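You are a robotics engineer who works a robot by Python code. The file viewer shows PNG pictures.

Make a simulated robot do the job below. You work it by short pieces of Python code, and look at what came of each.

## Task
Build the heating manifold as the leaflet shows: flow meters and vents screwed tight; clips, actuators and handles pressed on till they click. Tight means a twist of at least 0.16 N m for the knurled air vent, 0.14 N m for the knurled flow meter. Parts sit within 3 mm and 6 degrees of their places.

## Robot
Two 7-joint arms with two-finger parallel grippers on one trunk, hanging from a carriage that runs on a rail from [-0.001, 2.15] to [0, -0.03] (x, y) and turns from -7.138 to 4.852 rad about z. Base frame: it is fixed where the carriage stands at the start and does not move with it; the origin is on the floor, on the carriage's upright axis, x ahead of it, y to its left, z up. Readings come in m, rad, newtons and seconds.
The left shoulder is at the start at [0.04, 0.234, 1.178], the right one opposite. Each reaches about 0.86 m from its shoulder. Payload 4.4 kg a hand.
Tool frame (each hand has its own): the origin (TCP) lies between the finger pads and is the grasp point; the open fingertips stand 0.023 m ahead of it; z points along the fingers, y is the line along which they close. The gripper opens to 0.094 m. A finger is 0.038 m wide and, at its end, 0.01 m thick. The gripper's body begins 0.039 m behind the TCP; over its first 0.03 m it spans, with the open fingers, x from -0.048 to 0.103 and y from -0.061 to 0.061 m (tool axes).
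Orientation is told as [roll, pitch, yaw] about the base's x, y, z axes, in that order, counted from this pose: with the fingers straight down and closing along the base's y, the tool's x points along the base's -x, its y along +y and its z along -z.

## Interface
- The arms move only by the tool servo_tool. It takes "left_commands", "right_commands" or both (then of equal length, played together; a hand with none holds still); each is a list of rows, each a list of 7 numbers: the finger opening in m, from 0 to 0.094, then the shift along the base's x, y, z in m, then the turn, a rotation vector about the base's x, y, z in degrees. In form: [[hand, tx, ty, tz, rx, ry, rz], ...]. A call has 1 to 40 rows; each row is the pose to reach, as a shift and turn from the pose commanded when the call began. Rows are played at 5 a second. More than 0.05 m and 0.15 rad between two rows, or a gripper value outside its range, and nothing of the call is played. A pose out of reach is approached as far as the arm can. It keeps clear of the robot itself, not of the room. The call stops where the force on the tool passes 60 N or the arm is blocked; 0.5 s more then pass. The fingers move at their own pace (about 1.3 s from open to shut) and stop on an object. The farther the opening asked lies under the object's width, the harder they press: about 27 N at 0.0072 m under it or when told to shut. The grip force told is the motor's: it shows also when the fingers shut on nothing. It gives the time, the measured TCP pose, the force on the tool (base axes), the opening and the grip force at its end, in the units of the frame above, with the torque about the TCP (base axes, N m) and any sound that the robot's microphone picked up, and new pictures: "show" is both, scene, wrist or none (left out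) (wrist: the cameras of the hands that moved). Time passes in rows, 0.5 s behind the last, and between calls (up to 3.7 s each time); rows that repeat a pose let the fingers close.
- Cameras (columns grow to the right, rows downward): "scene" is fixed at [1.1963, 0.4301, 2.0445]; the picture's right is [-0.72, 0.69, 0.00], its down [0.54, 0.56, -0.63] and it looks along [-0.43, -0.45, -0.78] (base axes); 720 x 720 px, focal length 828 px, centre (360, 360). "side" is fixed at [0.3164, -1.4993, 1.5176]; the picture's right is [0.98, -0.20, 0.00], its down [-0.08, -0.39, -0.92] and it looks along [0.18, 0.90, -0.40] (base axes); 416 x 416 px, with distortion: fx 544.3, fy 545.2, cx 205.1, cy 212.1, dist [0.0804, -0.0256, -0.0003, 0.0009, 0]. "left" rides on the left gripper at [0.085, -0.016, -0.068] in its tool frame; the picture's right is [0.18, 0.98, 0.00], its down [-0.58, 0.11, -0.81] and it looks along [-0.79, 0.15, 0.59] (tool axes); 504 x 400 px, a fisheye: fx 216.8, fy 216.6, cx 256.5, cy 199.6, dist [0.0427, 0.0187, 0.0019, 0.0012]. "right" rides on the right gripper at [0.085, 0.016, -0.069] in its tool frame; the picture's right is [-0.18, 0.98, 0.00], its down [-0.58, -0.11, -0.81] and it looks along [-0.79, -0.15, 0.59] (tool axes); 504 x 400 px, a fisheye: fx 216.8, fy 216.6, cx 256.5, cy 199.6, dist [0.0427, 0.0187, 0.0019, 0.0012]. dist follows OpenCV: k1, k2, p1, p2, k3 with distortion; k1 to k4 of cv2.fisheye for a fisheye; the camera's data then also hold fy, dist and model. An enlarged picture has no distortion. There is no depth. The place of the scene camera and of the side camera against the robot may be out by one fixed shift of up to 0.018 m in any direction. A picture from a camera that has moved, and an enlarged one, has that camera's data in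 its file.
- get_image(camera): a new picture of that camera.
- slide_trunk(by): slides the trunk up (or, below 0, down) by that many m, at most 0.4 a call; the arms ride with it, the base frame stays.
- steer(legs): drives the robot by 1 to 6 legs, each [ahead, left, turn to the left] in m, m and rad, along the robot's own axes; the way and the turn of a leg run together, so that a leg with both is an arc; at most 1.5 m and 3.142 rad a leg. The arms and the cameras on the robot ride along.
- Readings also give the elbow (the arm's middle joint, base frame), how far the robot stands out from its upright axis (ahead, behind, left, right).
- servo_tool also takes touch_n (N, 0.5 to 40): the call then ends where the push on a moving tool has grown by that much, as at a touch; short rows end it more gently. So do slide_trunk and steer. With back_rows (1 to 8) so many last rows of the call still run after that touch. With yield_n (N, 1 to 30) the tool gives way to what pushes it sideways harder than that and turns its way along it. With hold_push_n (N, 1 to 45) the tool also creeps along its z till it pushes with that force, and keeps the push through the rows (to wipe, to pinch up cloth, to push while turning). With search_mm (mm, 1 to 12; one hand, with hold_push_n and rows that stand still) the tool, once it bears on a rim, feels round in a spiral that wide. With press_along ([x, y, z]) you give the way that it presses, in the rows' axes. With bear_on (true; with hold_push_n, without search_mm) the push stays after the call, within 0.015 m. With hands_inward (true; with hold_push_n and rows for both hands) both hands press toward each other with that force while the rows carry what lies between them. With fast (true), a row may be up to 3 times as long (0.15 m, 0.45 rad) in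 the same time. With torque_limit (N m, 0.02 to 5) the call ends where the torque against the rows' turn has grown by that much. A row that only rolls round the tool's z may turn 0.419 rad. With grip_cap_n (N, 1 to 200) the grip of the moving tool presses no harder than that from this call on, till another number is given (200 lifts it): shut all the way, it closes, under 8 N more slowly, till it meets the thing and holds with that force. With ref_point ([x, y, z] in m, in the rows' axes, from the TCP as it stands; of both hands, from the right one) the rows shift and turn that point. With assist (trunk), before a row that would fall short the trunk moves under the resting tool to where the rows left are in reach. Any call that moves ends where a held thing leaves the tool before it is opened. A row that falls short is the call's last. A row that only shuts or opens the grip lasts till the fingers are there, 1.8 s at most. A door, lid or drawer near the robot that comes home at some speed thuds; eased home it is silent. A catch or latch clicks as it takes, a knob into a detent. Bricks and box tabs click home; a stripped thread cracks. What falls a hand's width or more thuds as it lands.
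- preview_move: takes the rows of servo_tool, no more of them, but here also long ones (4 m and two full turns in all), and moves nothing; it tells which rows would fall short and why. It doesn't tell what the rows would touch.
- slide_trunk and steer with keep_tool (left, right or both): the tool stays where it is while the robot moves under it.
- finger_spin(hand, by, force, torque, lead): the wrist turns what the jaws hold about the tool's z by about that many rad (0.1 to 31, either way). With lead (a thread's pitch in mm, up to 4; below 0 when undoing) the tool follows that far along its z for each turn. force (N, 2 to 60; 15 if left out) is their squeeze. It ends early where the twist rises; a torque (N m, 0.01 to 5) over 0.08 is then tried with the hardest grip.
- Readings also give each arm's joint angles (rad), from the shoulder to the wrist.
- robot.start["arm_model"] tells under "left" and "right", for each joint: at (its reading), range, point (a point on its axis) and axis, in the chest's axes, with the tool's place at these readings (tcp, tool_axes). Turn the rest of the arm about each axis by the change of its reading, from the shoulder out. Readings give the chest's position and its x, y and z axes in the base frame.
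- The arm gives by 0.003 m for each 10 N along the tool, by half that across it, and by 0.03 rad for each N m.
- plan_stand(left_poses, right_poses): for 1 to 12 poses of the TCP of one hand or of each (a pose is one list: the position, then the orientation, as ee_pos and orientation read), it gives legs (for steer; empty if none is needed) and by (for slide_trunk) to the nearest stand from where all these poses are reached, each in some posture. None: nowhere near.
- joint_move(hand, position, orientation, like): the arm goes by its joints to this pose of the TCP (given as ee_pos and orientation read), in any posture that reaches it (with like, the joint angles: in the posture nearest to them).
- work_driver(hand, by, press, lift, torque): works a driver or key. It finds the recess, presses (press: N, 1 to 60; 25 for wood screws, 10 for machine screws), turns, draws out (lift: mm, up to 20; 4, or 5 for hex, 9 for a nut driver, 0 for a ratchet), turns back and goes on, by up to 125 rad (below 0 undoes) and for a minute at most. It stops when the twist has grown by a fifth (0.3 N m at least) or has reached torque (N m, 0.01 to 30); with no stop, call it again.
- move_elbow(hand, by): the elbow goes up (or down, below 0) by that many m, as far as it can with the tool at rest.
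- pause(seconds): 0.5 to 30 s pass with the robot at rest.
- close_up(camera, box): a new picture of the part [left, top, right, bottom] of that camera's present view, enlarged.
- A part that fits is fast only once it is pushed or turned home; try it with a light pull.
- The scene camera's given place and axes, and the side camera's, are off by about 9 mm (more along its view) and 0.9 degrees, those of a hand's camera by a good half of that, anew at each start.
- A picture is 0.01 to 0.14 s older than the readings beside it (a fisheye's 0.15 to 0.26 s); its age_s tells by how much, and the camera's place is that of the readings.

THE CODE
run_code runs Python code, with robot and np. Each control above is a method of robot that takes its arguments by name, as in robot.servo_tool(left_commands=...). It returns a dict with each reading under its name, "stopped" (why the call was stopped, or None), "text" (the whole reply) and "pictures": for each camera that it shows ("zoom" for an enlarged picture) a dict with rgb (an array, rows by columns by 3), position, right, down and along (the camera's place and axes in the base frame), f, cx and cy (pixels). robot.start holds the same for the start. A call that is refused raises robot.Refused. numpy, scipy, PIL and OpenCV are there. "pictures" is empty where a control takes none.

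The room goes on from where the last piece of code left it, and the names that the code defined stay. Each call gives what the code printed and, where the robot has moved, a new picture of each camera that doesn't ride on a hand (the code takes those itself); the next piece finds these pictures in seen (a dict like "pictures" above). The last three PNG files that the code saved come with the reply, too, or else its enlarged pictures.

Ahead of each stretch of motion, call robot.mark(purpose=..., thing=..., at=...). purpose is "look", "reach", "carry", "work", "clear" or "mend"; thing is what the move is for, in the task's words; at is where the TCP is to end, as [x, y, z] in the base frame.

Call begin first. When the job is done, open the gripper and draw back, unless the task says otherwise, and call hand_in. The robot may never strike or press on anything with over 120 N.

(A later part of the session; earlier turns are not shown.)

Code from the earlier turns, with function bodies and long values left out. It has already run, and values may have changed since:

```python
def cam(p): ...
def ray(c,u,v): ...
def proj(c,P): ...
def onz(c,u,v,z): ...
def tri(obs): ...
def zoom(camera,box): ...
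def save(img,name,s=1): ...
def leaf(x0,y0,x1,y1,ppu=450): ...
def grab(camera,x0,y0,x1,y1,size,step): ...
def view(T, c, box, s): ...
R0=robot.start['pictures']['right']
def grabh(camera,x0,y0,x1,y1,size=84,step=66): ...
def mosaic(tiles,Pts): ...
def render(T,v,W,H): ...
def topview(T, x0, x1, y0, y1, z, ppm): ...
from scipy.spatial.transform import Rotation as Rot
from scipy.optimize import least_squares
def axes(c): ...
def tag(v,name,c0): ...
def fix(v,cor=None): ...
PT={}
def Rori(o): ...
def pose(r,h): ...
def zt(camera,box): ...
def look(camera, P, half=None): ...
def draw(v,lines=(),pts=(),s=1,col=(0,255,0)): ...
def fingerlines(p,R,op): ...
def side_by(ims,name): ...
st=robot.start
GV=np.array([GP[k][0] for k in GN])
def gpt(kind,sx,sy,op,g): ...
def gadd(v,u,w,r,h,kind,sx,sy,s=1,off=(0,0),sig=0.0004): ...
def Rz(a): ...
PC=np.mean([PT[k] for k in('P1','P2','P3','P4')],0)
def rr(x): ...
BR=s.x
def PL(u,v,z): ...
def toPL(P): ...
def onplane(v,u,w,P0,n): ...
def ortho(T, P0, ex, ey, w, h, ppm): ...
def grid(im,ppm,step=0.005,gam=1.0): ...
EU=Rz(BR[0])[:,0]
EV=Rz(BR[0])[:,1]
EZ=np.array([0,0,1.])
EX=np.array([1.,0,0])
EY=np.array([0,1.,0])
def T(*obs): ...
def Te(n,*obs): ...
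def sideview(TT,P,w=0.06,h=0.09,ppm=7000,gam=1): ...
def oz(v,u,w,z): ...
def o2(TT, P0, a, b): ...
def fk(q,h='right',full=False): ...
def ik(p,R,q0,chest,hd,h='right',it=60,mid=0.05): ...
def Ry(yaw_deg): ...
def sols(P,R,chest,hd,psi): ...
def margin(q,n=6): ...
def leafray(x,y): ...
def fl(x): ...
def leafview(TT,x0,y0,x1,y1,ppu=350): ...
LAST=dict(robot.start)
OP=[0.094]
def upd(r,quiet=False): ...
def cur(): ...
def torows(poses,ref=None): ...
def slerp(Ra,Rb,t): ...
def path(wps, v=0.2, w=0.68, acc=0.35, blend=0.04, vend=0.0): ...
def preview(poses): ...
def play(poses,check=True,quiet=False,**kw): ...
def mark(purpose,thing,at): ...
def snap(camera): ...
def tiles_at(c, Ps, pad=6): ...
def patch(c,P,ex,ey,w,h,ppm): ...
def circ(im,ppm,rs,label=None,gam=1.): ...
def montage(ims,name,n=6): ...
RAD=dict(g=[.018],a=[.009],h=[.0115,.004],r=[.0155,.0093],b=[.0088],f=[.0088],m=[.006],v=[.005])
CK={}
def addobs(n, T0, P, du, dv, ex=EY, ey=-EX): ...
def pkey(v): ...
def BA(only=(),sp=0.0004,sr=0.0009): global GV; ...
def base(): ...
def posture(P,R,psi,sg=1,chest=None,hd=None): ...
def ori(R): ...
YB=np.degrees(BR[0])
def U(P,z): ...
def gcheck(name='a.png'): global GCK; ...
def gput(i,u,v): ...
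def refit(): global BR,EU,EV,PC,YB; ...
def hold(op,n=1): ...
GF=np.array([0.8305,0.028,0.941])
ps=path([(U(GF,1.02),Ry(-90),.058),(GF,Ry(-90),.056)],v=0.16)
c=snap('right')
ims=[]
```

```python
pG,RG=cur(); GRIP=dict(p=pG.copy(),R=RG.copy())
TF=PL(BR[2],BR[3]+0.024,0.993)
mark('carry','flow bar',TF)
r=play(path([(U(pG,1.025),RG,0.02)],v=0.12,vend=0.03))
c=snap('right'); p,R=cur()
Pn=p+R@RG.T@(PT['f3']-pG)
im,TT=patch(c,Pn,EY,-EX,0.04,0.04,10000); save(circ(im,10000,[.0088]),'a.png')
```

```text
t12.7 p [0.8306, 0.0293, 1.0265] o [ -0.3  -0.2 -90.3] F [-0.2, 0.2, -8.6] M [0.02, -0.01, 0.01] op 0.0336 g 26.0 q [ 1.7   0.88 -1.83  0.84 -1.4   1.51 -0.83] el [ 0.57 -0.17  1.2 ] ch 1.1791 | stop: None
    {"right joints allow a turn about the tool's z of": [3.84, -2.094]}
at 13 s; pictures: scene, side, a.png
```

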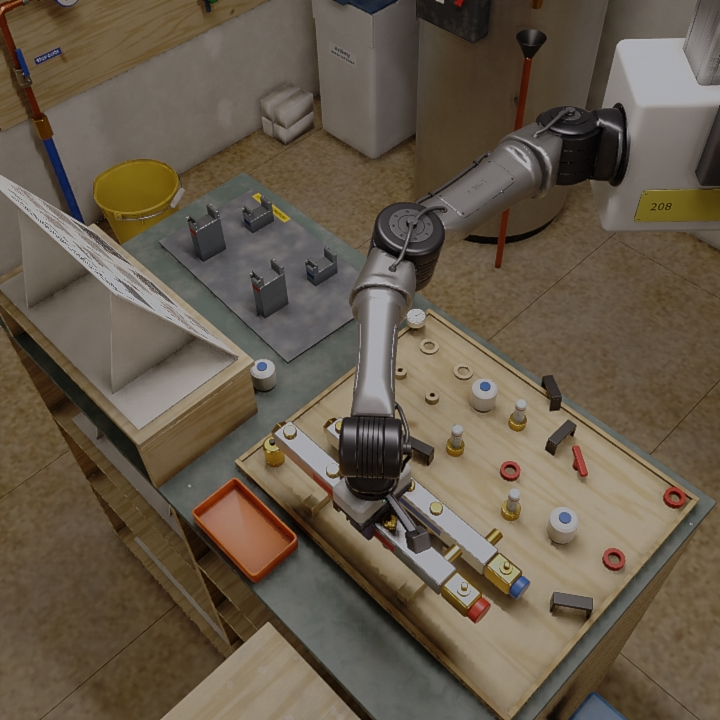

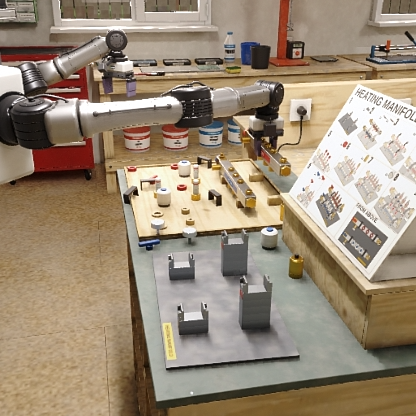

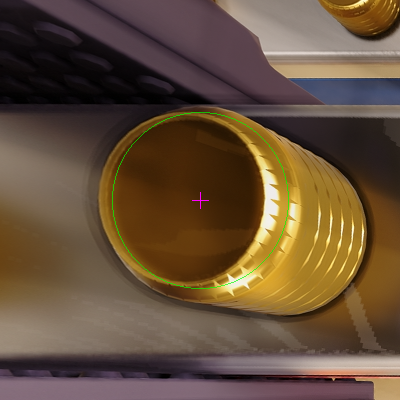

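```python
RT_=Ry(-90.1+YB)
ps=path([([0.65,-0.04,1.07],Ry(-90),0.02,0.08),(U(TF,1.065),RT_,0.02,0.03),(U(TF,1.025),RT_,0.02)],v=0.18,acc=0.25)
r=play(ps)
def PLv(u,v,z): return PL(u,v,z)
p,R=cur()
def inhand(P): 
    p,R=cur(); return p+R@GRIP['R'].T@(np.array(P)-GRIP['p'])
print('f2',toPL(inhand(PT['f2'])),'f0',toPL(inhand(PT['f0'])),'fs',toPL(inhand(PT['fs'])))
cs=snap('scene');cd=snap('side');c=snap('right')
ims=[]
for cc in (cs,cd,c):
    for n in('f0','f1','f3','fs'):
        im,TT=patch(cc,inhand(PT[n]),EV,-EU,0.03,0.03,10000); ims.append(circ(im,10000,[.0085 if n!='fs' else .003],cc['cam']+' '+n))
montage(ims,'a.png',4)
ZS=PC[2]+BR[9]+BR[8]+0.0008
a=grid(patch(cd,PL(BR[2],BR[3]-BR[4]-BR[6],ZS+0.03),EU,EZ,0.08,0.09,9000)[0],9000)
b=grid(patch(cs,PL(BR[2]+0.0165,BR[3]+BR[4],ZS+0.03),EV,EZ,0.1,0.09,9000)[0],9000,gam=.6)
side_by([a,b],'b.png'); save(c['rgb'],'c.png',2)
```

```text
t18.6 p [0.608, -0.536, 1.0246] o [ -0.1   0.3 -92.7] F [0.0, 0.1, -8.7] M [0.01, 0.0, -0.02] op 0.0336 g 27.4 q [ 1.59  2.22 -1.54  1.49 -1.58  1.62 -1.45] el [ 0.28 -0.53  1.17] ch 1.1746 | stop: None
    {"right joints allow a turn about the tool's z of": [4.363, -1.571]}
f2 [ 0.0603913  -0.01210674  1.04332553] f0 [ 0.06174693 -0.15769768  1.04178237] fs [0.05885163 0.17397972 1.05154663]
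at 19 s; pictures: scene, side, a.png, b.png, c.png
```

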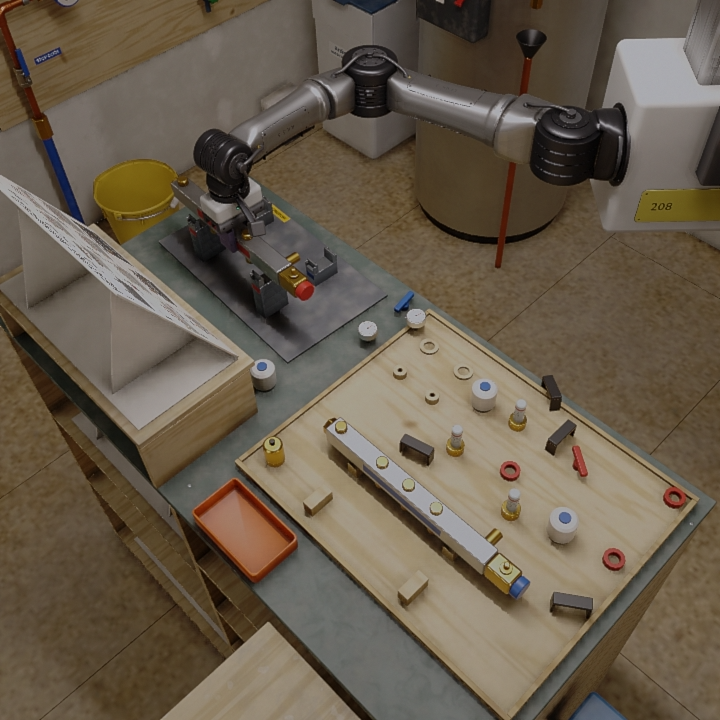

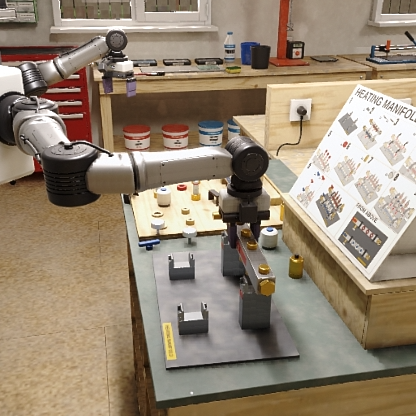

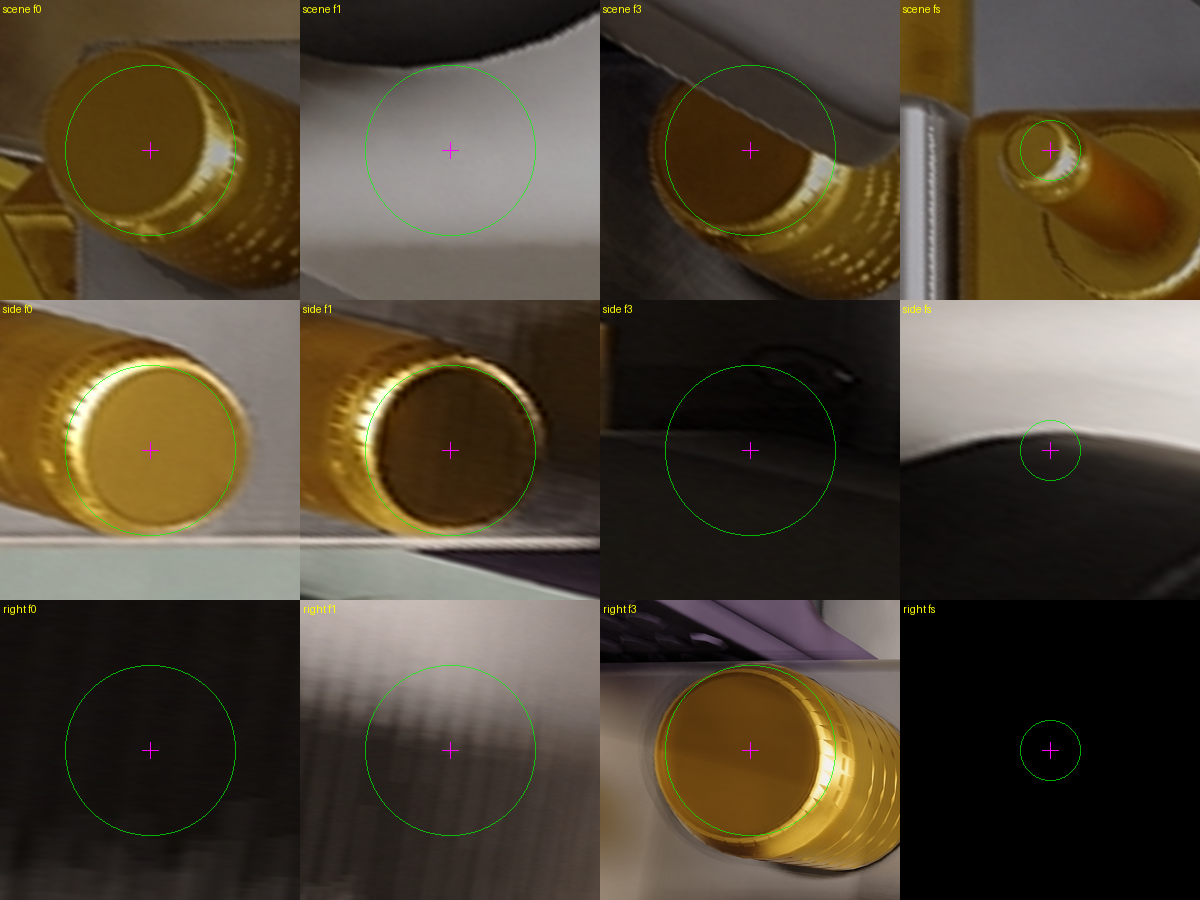

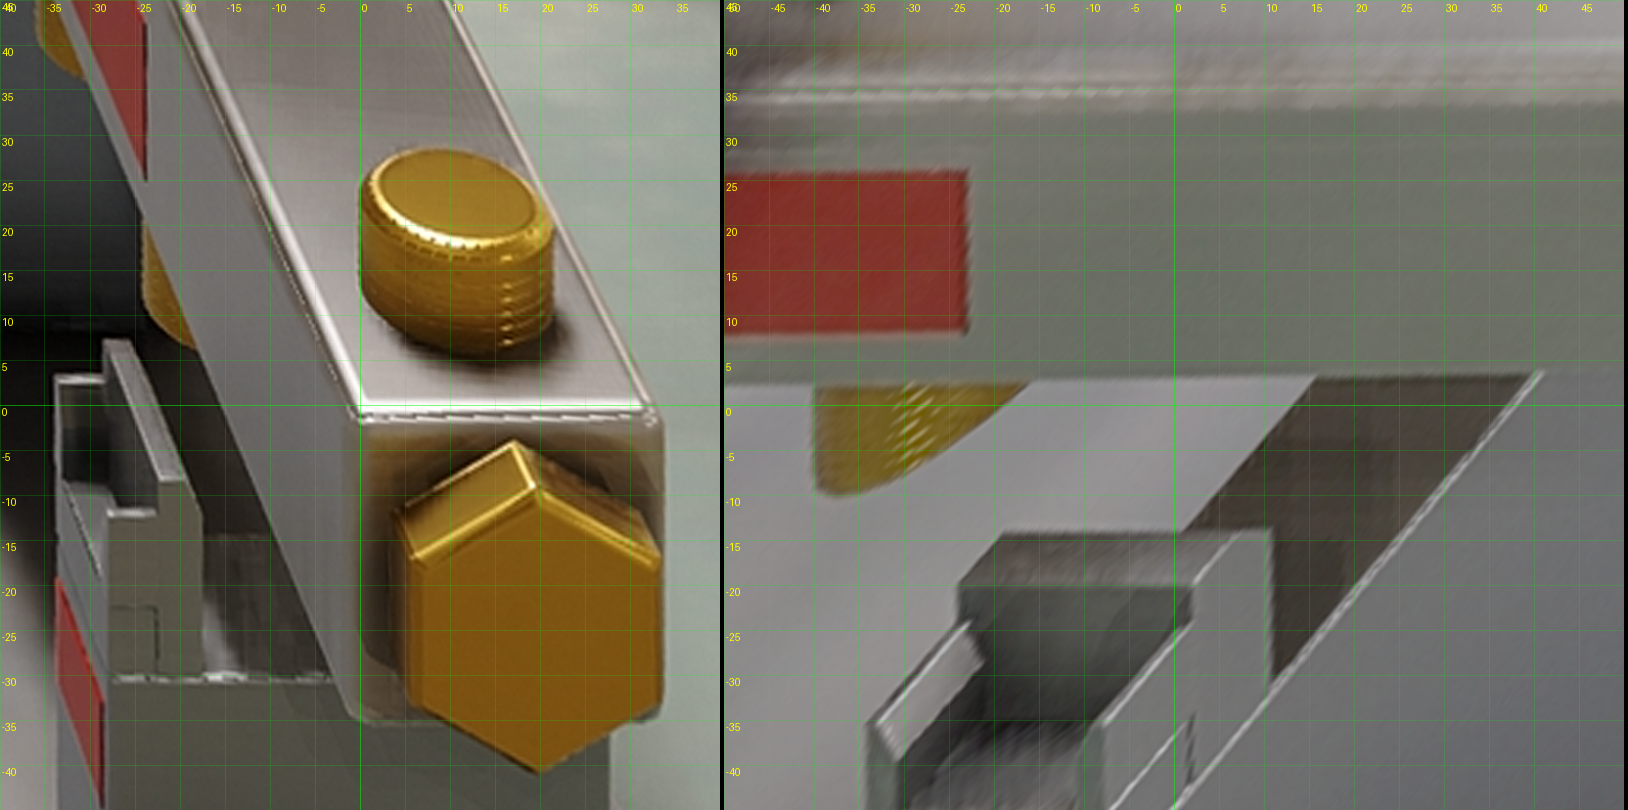

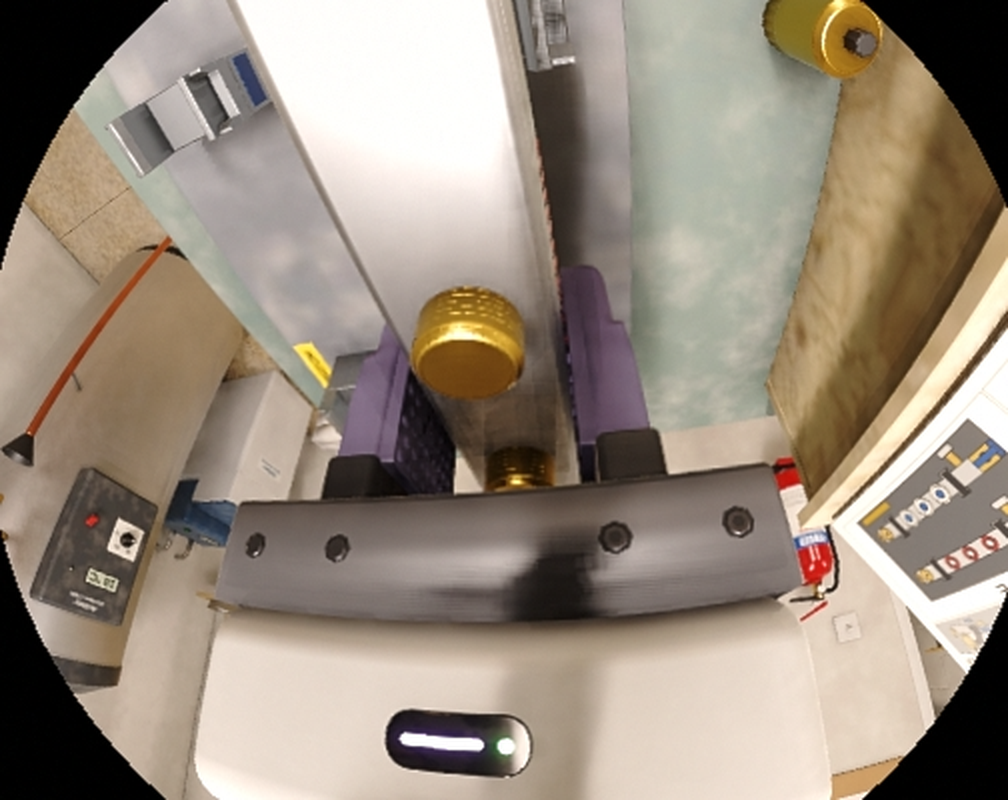

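```python
def down(P,R,op,z1,step=0.004,pre=0.005):
    # first row brings the correction, then straight down
    p,_=cur(); zs=list(np.arange(p[2]-pre,z1,-step))+[z1]
    return [(U(P,z),R,op) for z in zs]
p,R=cur()
R1=Rz(np.radians(-0.36))@Rot.from_rotvec(EU*np.radians(-0.4)).as_matrix()@R
P1=p+EV*0.0026
r=play(down(P1,R1,0.02,0.989,pre=0.002),touch_n=7)
print(r['text'][-600:])
print(toPL(cur()[0]))
```

```text
t21.1 p [0.608, -0.5352, 0.9955] o [  0.   -0.1 -93.3] F [-1.2, 0.8, -7.3] M [-0.19, 0.07, 0.01] op 0.0336 g 27.2 q [ 1.6   2.22 -1.62  1.5  -1.59  1.54 -1.44] el [ 0.28 -0.53  1.17] ch 1.1751 | stop: stopped in row 10 (right hand): the force on the tool changed by as much as was asked; the commanded pose now lies on the row's line, as far along as the tool got
    {"right joints allow a turn about the tool's z of": [4.363, -1.571], 'stopped in row 10 (right hand)': "the force on the tool changed by as much as was asked; the commanded pose now lies on the row's line, as far along as the tool got"}
ht_joint angles: [1.6, 2.215, -1.621, 1.501, -1.592, 1.543, -1.435]
right_elbow: [0.2833, -0.5295, 1.1666]
right joints allow a turn about the tool's z of: [4.363, -1.571]
trunk travel left (down, up): [-0.473, 0.297]
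robot x, y, heading: [0.0037, -0.0278, 0.793]
stands out: [0.696, 0.231, 0.318, 0.843]
chest position: [-0.001, -0.0272, 1.1751]
chest axes: [[0.7014, 0.7128, -0.0001], [-0.7128, 0.7014, 0.0007], [0.0006, -0.0004, 1.0]]
stopped in row 10 (right hand): the force on the tool changed by as much as was asked; the commanded pose now lies on the row's line, as far along as the tool got
[0.06046035 0.01352912 0.9955    ]
at 21 s; pictures: scene, side
```

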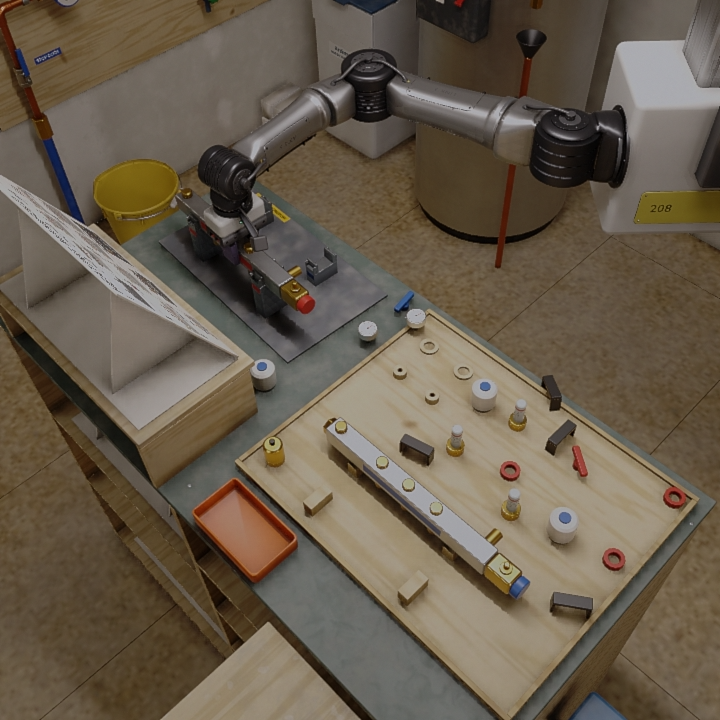

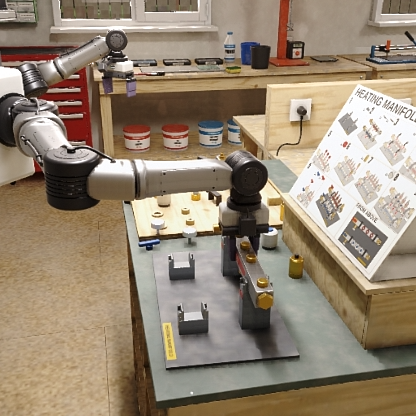

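```python
def check(pts,cams=('scene','side'),name='a.png',size=0.03):
    global CK2
    ims=[]; CK2={}
    for cn in cams:
        cc=snap(cn)
        for n,(P,rs) in pts.items():
            im,TT=patch(cc,P,EV,-EU,size,size,10000); CK2[cn,n]=(TT[0],np.array(P),size*5000); ims.append(circ(im,10000,rs,cn+' '+n,gam=.7 if cn=='scene' else 1))
    montage(ims,name,len(pts) if len(pts)>1 else 4)
def solve(n,**px):
    o=[]
    for cn,(u,v) in px.items():
        T0,P,h=CK2[cn,n]; w=fix(T0); a,b=proj(w,P+EV*(u-h)/1e4+EU*(v-h)/1e4); o.append((w,a,b))
    P,e=tri(o); print(n,np.round(P,4),'plate',np.round(toPL(P)*1000,1)); return P
ZF=ZS+0.033+0.0105; print(ZS,ZF)
check({'f0':(PL(BR[2],BR[3]-.145,ZF),[.008]),'f1':(PL(BR[2],BR[3]-.055,ZF),[.008]),'f3':(PL(BR[2],BR[3]+.055,ZF),[.008]),'fs':(PL(BR[2],BR[3]+.186,ZF+.0065),[.003])})
cs=snap('scene');cd=snap('side')
a=grid(patch(cd,PL(BR[2],BR[3]-BR[4]-BR[6],ZS+0.01),EU,EZ,0.08,0.07,10000)[0],10000)
b=grid(patch(cs,PL(BR[2],BR[3]+BR[4]+BR[6],ZS+0.01),-EU,EZ,0.08,0.07,10000)[0],10000,gam=.6)
side_by([a,b],'b.png')
```

```text
0.9691339859217691 1.012633985921769
at 21 s; pictures: a.png, b.png
```

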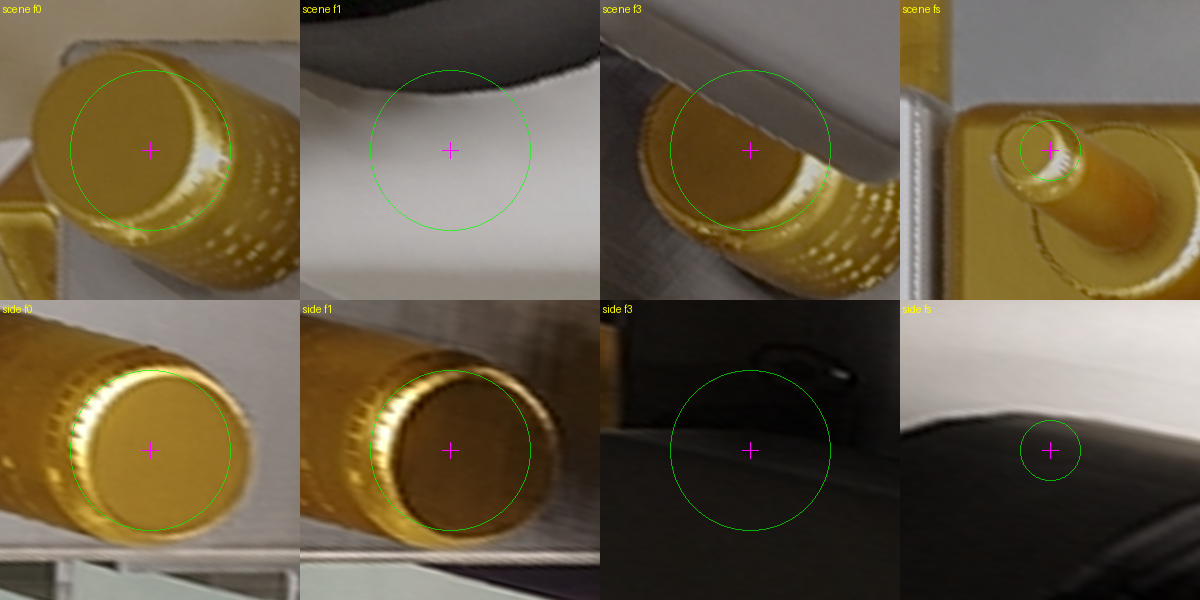

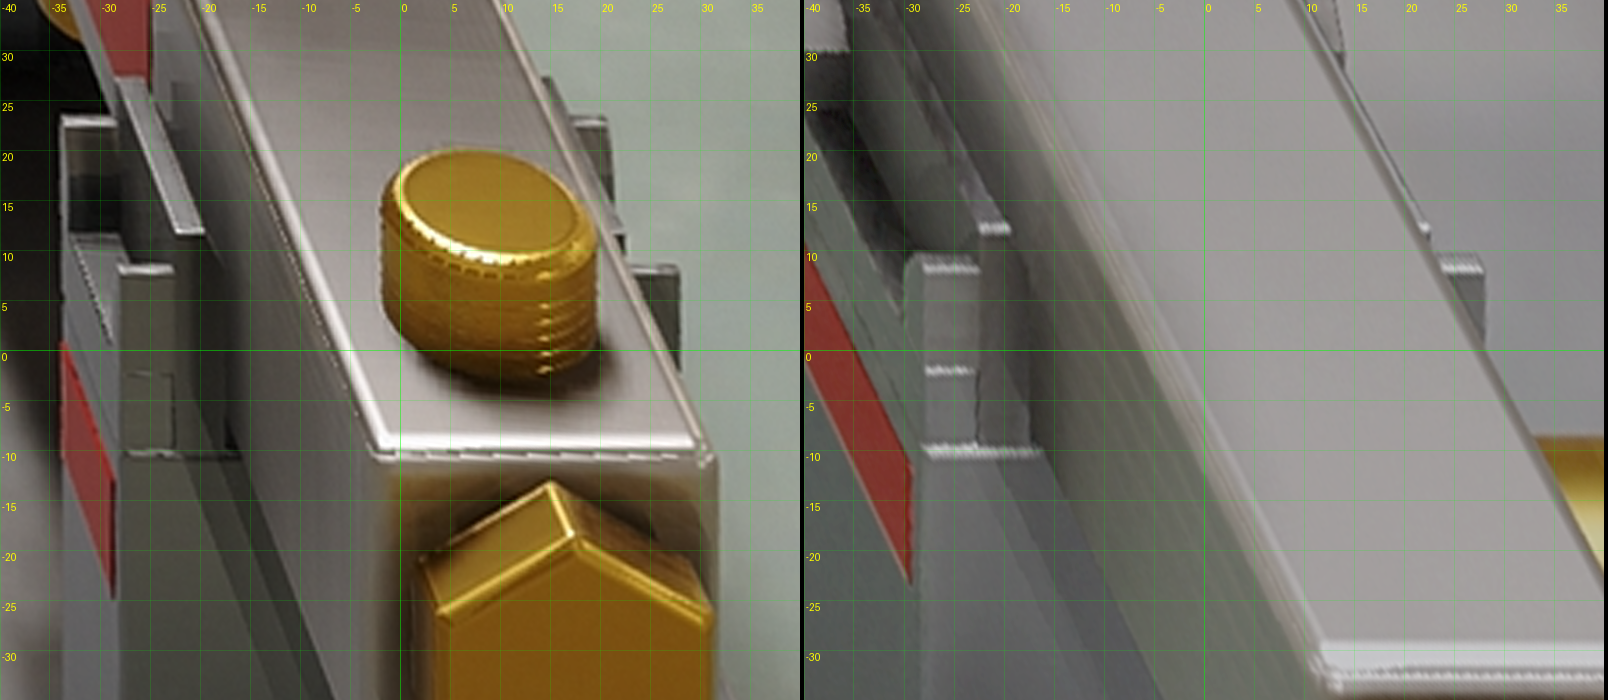

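```python
p,R=cur()
r=play([(p+EV*0.001,R,0.02),(p+EV*0.001-EZ*0.002,R,0.02),(p+EV*0.001-EZ*0.0035,R,0.02)])
print(toPL(cur()[0]))
ZF=1.0141
check({'f0':(PL(BR[2],BR[3]-.145,ZF),[.008]),'f1':(PL(BR[2],BR[3]-.055,ZF),[.008]),'f3':(PL(BR[2],BR[3]+.055,ZF),[.008]),'fs':(PL(BR[2],BR[3]+.186,ZF+.0065),[.003])})
```

```text
t22.0 p [0.6078, -0.5327, 0.9961] o [  0.   -0.1 -93.3] F [-4.3, 1.6, 2.4] M [0.1, -0.02, 0.03] op 0.0336 g 26.9 q [ 1.6   2.22 -1.62  1.51 -1.59  1.54 -1.43] el [ 0.28 -0.53  1.17] ch 1.1754 | stop: None
    {"right joints allow a turn about the tool's z of": [4.363, -1.571]}
[0.06012286 0.01601429 0.9961    ]
at 22 s; pictures: scene, side, a.png
```

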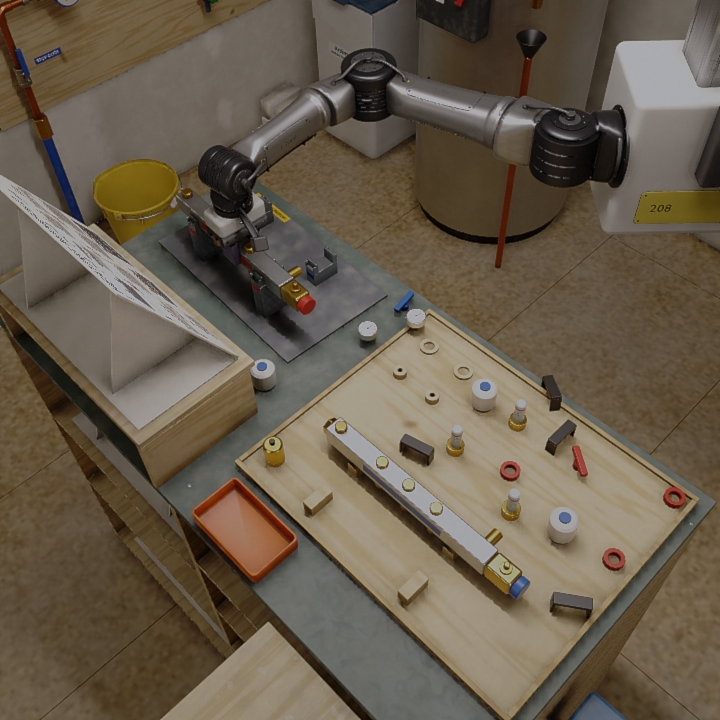

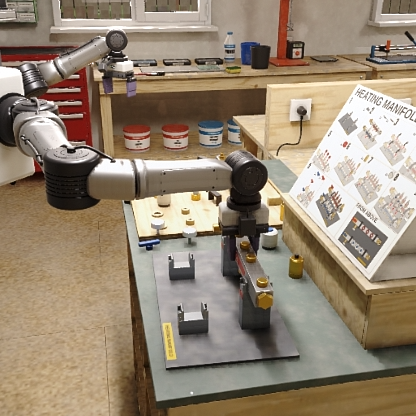

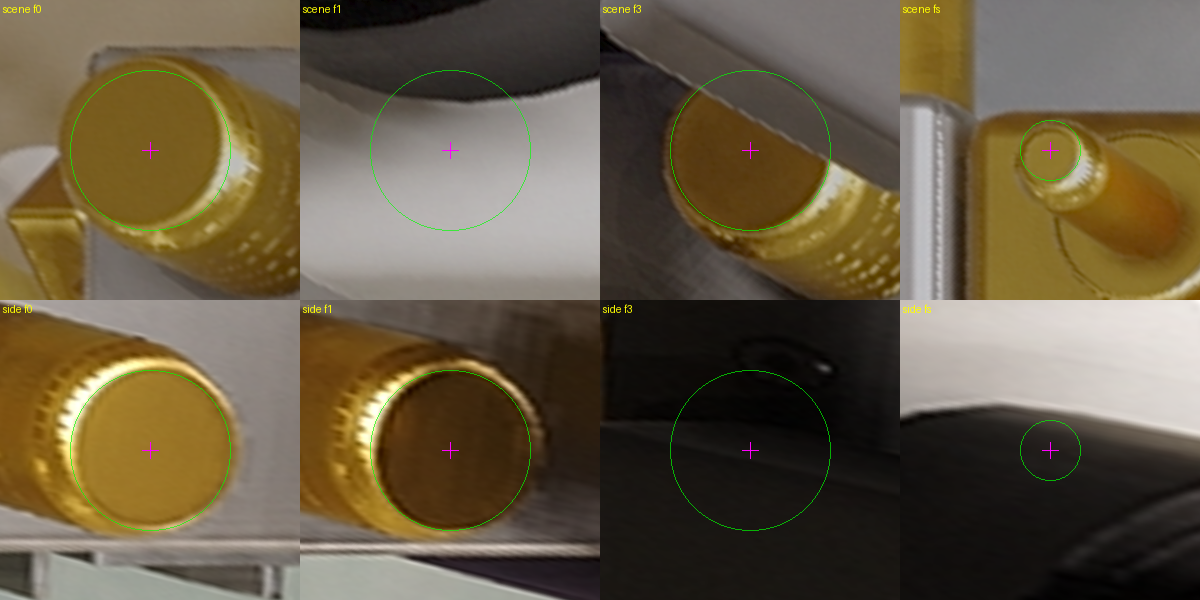

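```python
LOG=[]
CAMOFF=None
def tcp_est():
    c=snap('right'); p,R=cur(); ch,hd=base(); A=np.array(LAST['chest axes']).T
    pf,Rf=fk(LAST['right_joint angles'])
    LOG.append((p,R,c['position'],axes(c),ch+A@pf,A@Rf)); return c
tcp_est()
p,R=cur()
mark('clear','flow bar',U(p,1.07))
r=play([(p,R,0.056)]+path([(U(p,1.06),R,0.056)],vend=0.1)[0:0],quiet=True)
GR=np.array([0.7352,0.029,0.9405])
mark('reach','return bar',GR)
ps=path([(U(p,1.075),R,.056,.03),([0.65,-0.25,1.075],Ry(-90),.056,.1),(U(GR,1.03),Ry(-90),.056,.05),(GR,Ry(-90),.056)])
print(len(ps))
r=play(ps+[(GR,Ry(-90),0.02)])
c=tcp_est(); pG,RG=cur(); GRIP=dict(p=pG.copy(),R=RG.copy())
check({'b3':(PT['b3'],[.008])},cams=('right','scene'))
for l in LOG: print(np.round(l[1].T@(l[2]-l[0])*1000,1),np.round((l[4]-l[0])*1000,1),np.round(l[5].T@(l[2]-l[4])*1000,1))
```

```text
22
t29.9 p [0.7359, 0.0283, 0.9367] o [  0.1   0.1 -90.1] F [-0.7, -0.2, -0.8] M [-0.02, 0.11, 0.06] op 0.0336 g 27.2 q [ 1.32  1.08 -1.42  1.39 -1.67  1.47 -0.47] el [ 0.56 -0.24  1.14] ch 1.1786 | stop: None
    {"right joints allow a turn about the tool's z of": [3.491, -2.443]}
[ 85.2  15.9 -66.7] [-1.1 -0.  -0.6] [ 85.2  16.9 -67.5]
[ 85.1  14.4 -67. ] [-0.6 -0.  -0.9] [ 85.1  14.9 -68. ]
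at 30 s; pictures: scene, side, a.png
```

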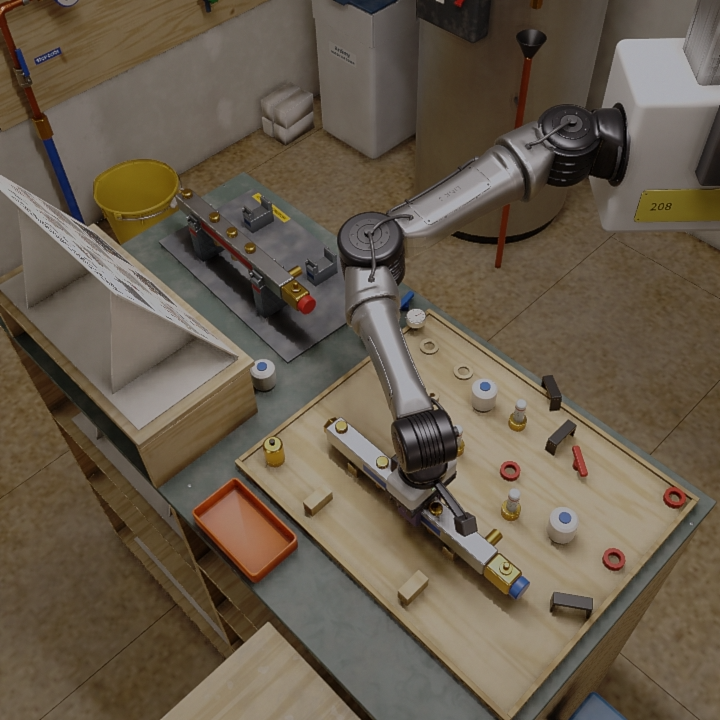

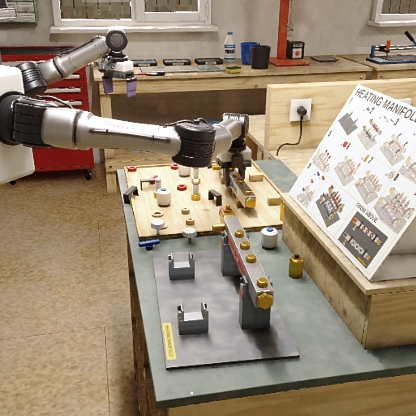

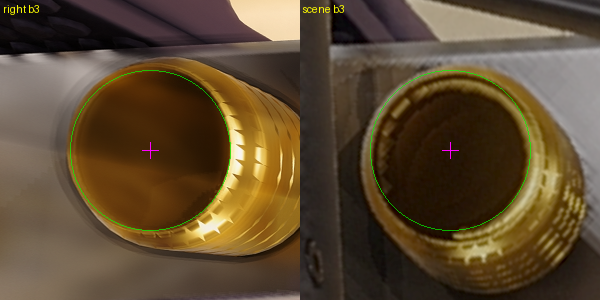

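```python
CMD=[cur()[0].copy(),cur()[1].copy()]; CMD[0][2]-=0.0004
def meas(): return pose(LAST,'right')
def cur(): return CMD[0].copy(),CMD[1].copy()
def resync(g=1.0):
    p,R=meas(); CMD[0]=CMD[0]+g*(p-CMD[0]); CMD[1]=slerp(CMD[1],R,g)
def play(poses,check=True,quiet=False,g=0.3,**kw):
    rows=torows(poses)
    if check:
        t=robot.preview_move(right_commands=rows)['text']
        if t!='every row is in reach': raise RuntimeError(t)
    p0,R0=cur()
    r=robot.servo_tool(right_commands=rows,**kw); OP[0]=poses[-1][2]; upd(r,True); p,R=meas()
    if r['stopped']:
        import re
        m=re.search(r'row (\d+)',r['stopped']); i=min(int(m.group(1))-1,len(poses)-1) if m else len(poses)-1
        a=poses[i-1][0] if i>0 else p0; d=np.array(poses[i][0])-a
        if np.linalg.norm(d)>1e-5 and "row's line" in r['stopped']:
            d/=np.linalg.norm(d); CMD[0]=a+d*((p-a)@d); CMD[1]=poses[i][1]
        else: resync()
        OP[0]=poses[i][2]
    else:
        CMD[0]=np.array(poses[-1][0],float); CMD[1]=poses[-1][1]
    e=(p-CMD[0])*1000; er=np.degrees(Rot.from_matrix(R@CMD[1].T).as_rotvec())
    if not r['stopped'] and g: resync(g)
    if not quiet: show(r,'err %s %s'%(np.round(e,1),np.round(er,1)))
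    return r
def show(r,extra=''):
    print('t%.1f'%r['time'],'p',r['right_ee_pos'],'o',np.round(np.degrees(r['right_orientation']),1),extra,'F',r['right_force'],'M',r['right_wrist_torque'],'op',r['right_opening'],'g',r['right_grip_force'],'q',np.round(r['right_joint angles'],2),'elz',r['right_elbow'][2],'| stop:',(r['stopped'] or '')[:110])
    ex={k:v for k,v in r.items() if k not in robot.start and 'joints allow' not in k and not k.startswith('stopped in')}
    if ex: print('    >>',ex)
def inhand(P):
    p,R=meas(); return p+R@GRIP['R'].T@(np.array(P)-GRIP['p'])
pG,RG=cur(); GRIP=dict(p=pG.copy(),R=RG.copy())
TRt=PL(BR[1],BR[3]+0.0234,0.943); RT_=Rz(BR[0])@RG
mark('carry','return bar',TRt)
ps=path([(U(pG,1.035),RG,.02,.04),([0.51,-0.10,1.04],RG,.02,.1),(U(TRt,1.02),RT_,.02,.025),(U(TRt,0.975),RT_,.02)],v=0.18,acc=0.25)
print(len(ps)); r=play(ps); tcp_est()
check({n:(inhand(PT[n]),[.008 if n!='bs' else .003]) for n in('b0','b1','b3','bs')},cams=('scene','side','right'))
for n in('b0','b2','bs'): print(n,np.round(toPL(inhand(PT[n]))*1000,1))
```

```text
27
t36.0 p [0.4861, -0.5298, 0.9756] o [  0.1   0.2 -93.4] err [-1.4 -0.7  0.6] [ 0.1 -0.  -0.1] F [0.1, 0.1, -7.6] M [0.01, 0.02, 0.0] op 0.0336 g 27.4 q [ 1.54  2.53 -1.66  1.86 -1.58  1.46 -1.39] elz 1.1739 | stop: 
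b0 [ -62.5 -156.1  996.7]
b2 [-62.3 -11.3 995.7]
bs [ -61.5  174.2 1003.5]
at 36 s; pictures: scene, side, a.png
```

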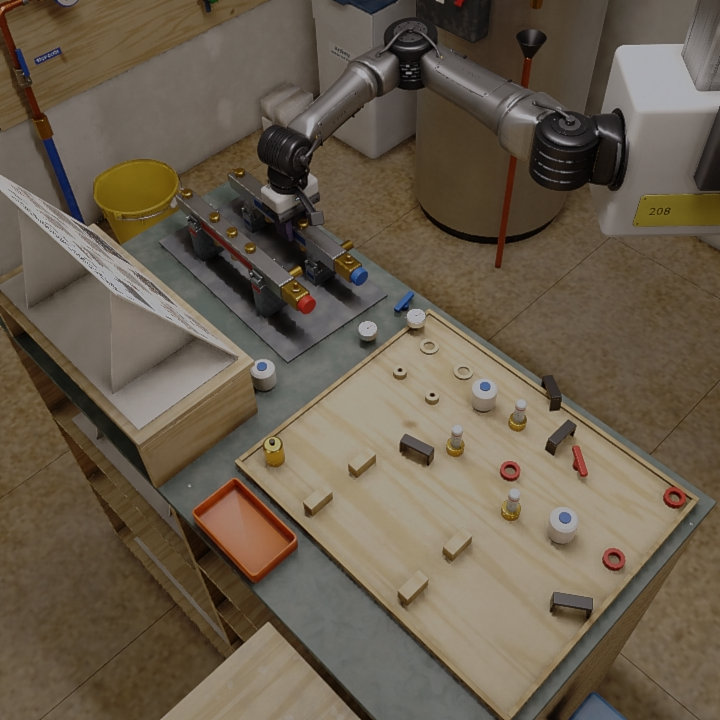

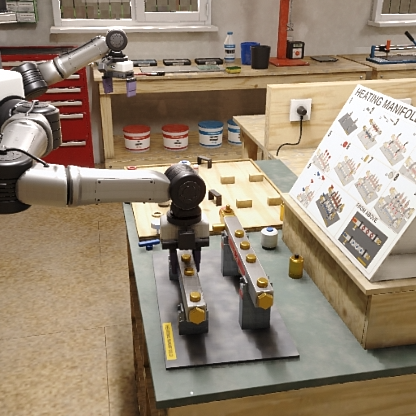

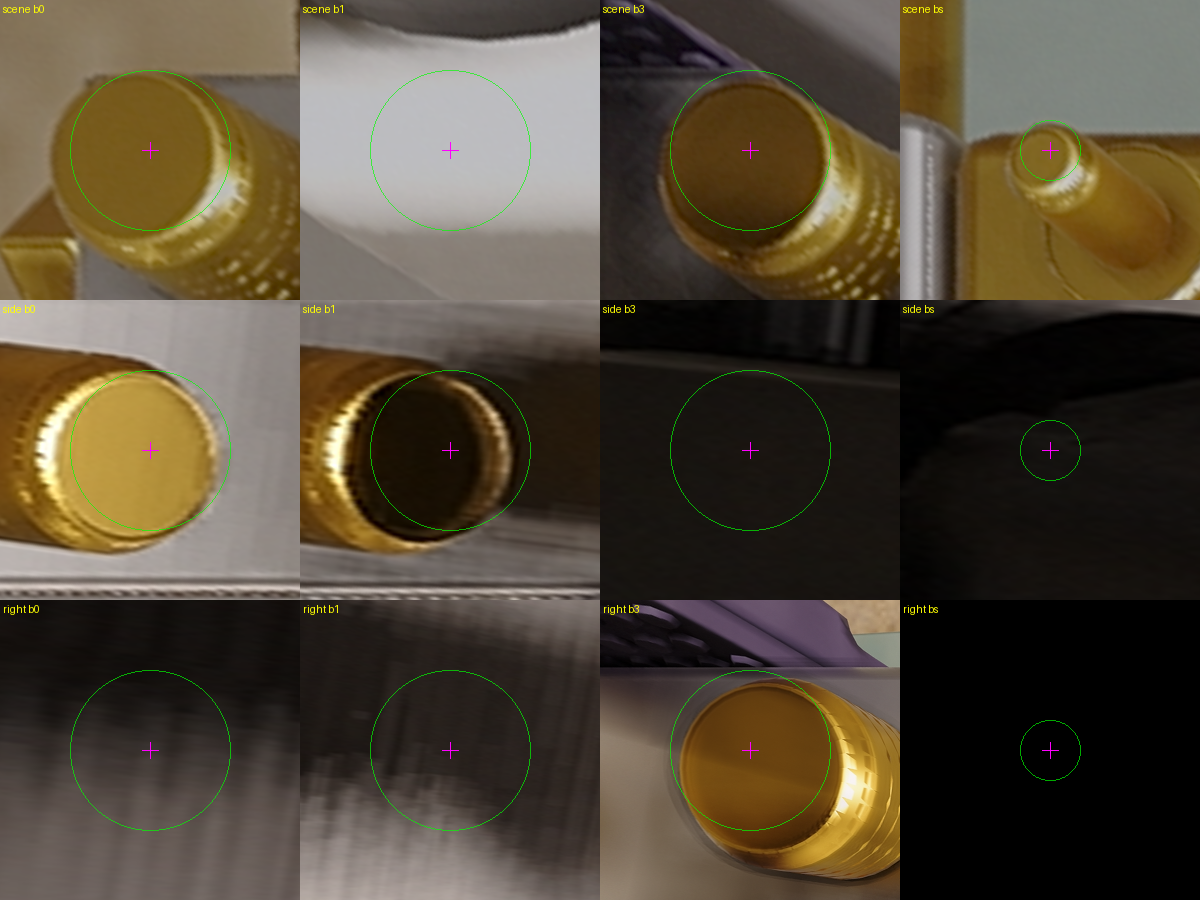

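```python
p,R=cur()
R1=Rz(np.radians(0.17))@R; P1=p+EV*0.0017+EU*0.0012
r=play(down(P1,R1,0.02,0.937,pre=0.002),touch_n=9)
print(toPL(meas()[0]))
ZR=ZF-0.0503
check({'b0':(PL(BR[1],BR[3]-.145,ZR),[.008]),'b1':(PL(BR[1],BR[3]-.055,ZR),[.008]),'b3':(PL(BR[1],BR[3]+.055,ZR),[.008]),'bs':(PL(BR[1],BR[3]+.186,ZR+.0065),[.003])})
```

```text
t38.8 p [0.4877, -0.5268, 0.9419] o [  0.   -0.1 -93.2] err [-0.7  0.9  0. ] [-0.1  0.1 -0.1] F [-0.2, -0.4, -6.6] M [-0.03, 0.04, 0.13] op 0.0336 g 27.6 q [ 1.56  2.52 -1.74  1.85 -1.62  1.4  -1.39] elz 1.1604 | stop: stopped in row 11 (right hand): the force on the tool changed by as much as was asked; the commanded pose now 
[-0.06011976  0.01528573  0.9419    ]
at 39 s; pictures: scene, side, a.png
```

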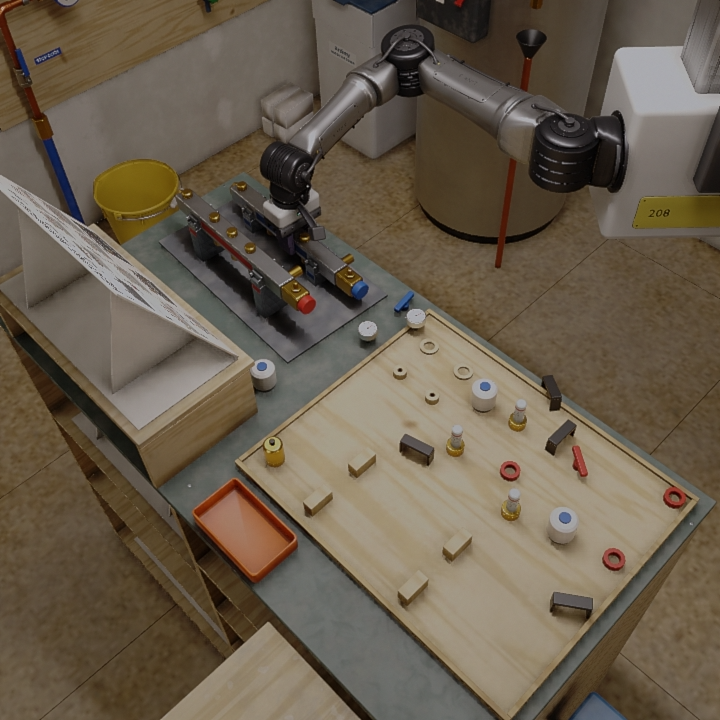

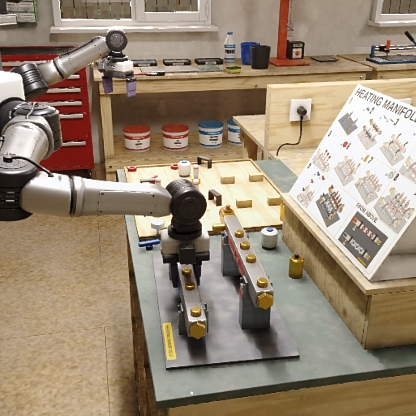

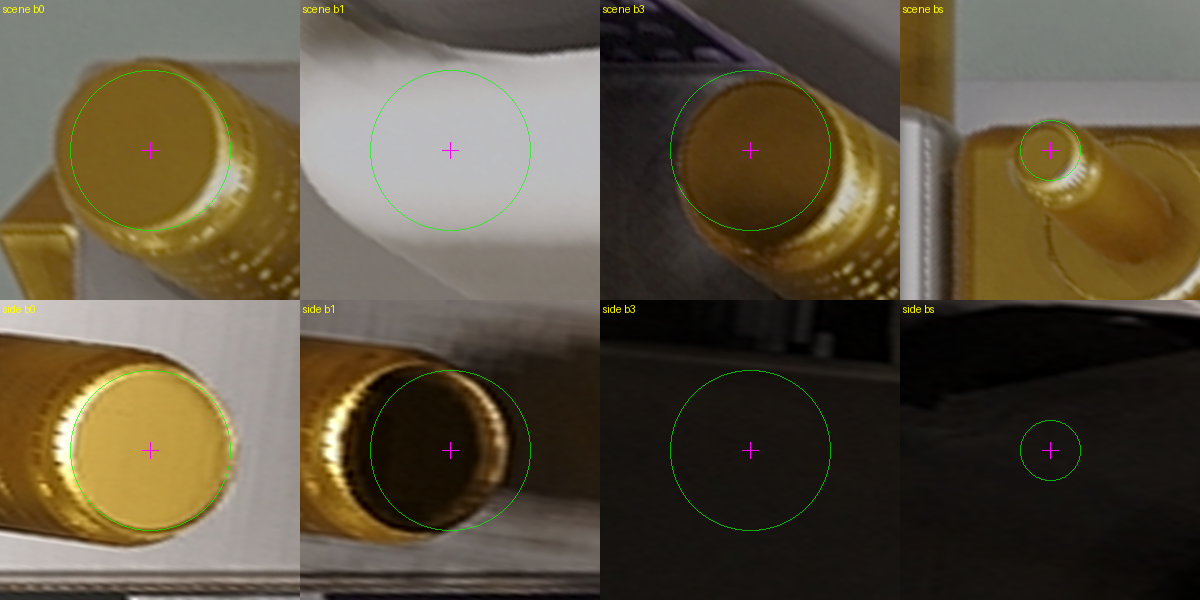

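```python
def release(op,dz=0):
    p,R=cur(); return [(p+EZ*dz,R,op)]
p,R=cur()
mark('clear','return bar',U(p,1.03))
r=play(release(0.056,-0.001),g=0)
C1=np.array([0.659,-0.0475,0.926]); RC=Ry(-166)
mark('reach','clip',C1)
ps=path([(U(p,1.03),R,.06,.03),([0.52,-0.30,1.04],Ry(-115),.07,.1),(U(C1,0.99),RC,.072,.035),(C1,RC,.072)])
r=play(ps+[(C1,RC,0.04)])
c=tcp_est(); save(c['rgb'],'b.png',2)
def camtool(c):
    # tool pose as the hand camera's own place tells it
    R=axes(c)@CAMR.T; return c['position']-R@CAMP,R
CAMR=Rot.from_matrix([l[1].T@l[3] for l in LOG]+[pose(st,'right')[1].T@axes(R0)]).mean().as_matrix()
CAMP=np.mean([l[1].T@(l[2]-l[0]) for l in LOG]+[[.0847,.0153,-.068],[.0851,.0158,-.0676]],0); print(CAMP,CAMR)
for l in LOG: print(np.round(l[1].T@(l[2]-l[0])*1000,1),np.round(Rot.from_matrix(l[1].T@l[3]@CAMR.T).as_rotvec()*1000,1))
def toolview(c,P,ex,ey,w,h,ppm=10000,gam=.6,step=.005):
    p,R=camtool(c); return grid(patch(c,p+R@np.array(P),R@np.array(ex,float),R@np.array(ey,float),w,h,ppm)[0],ppm,step,gam)
save(toolview(c,[0.0085,0,0.023],[0,1,0],[0,0,-1],0.08,0.06),'a.png')
```

```text
t40.1 p [0.4881, -0.5278, 0.9425] o [  0.   -0.1 -93.2] err [-0.3 -0.1  1.6] [-0.1  0.1 -0.1] F [-1.0, 0.7, -0.1] M [0.0, 0.01, 0.02] op 0.0559 g 0.0 q [ 1.56  2.52 -1.75  1.86 -1.62  1.4  -1.39] elz 1.1604 | stop: 
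t45.2 p [0.659, -0.0466, 0.9257] o [   0.1   -0.2 -166. ] err [ 0.   0.9 -0.3] [-0.2  0.1 -0. ] F [0.4, -0.8, -0.4] M [0.0, 0.02, 0.01] op 0.0534 g 26.6 q [ 1.23  1.36 -1.39  1.8  -1.67  1.44  1.  ] elz 1.1361 | stop: 
[ 0.08506067  0.01566377 -0.06724925] [[-0.1851566  -0.58111452 -0.79247899]
 [ 0.98270903 -0.10944659 -0.14934662]
 [ 0.00005337 -0.80642877  0.59133125]]
[ 85.2  15.9 -66.7] [ 0.6 -1.   0.7]
[ 85.1  14.4 -67. ] [-0.  -0.9  0.4]
[ 85.3  15.3 -67.9] [ 0.2  2.8 -1.2]
[ 84.9  17.3 -66.4] [-1.6 -1.5  2.5]
at 45 s; pictures: scene, side, b.png, a.png
```

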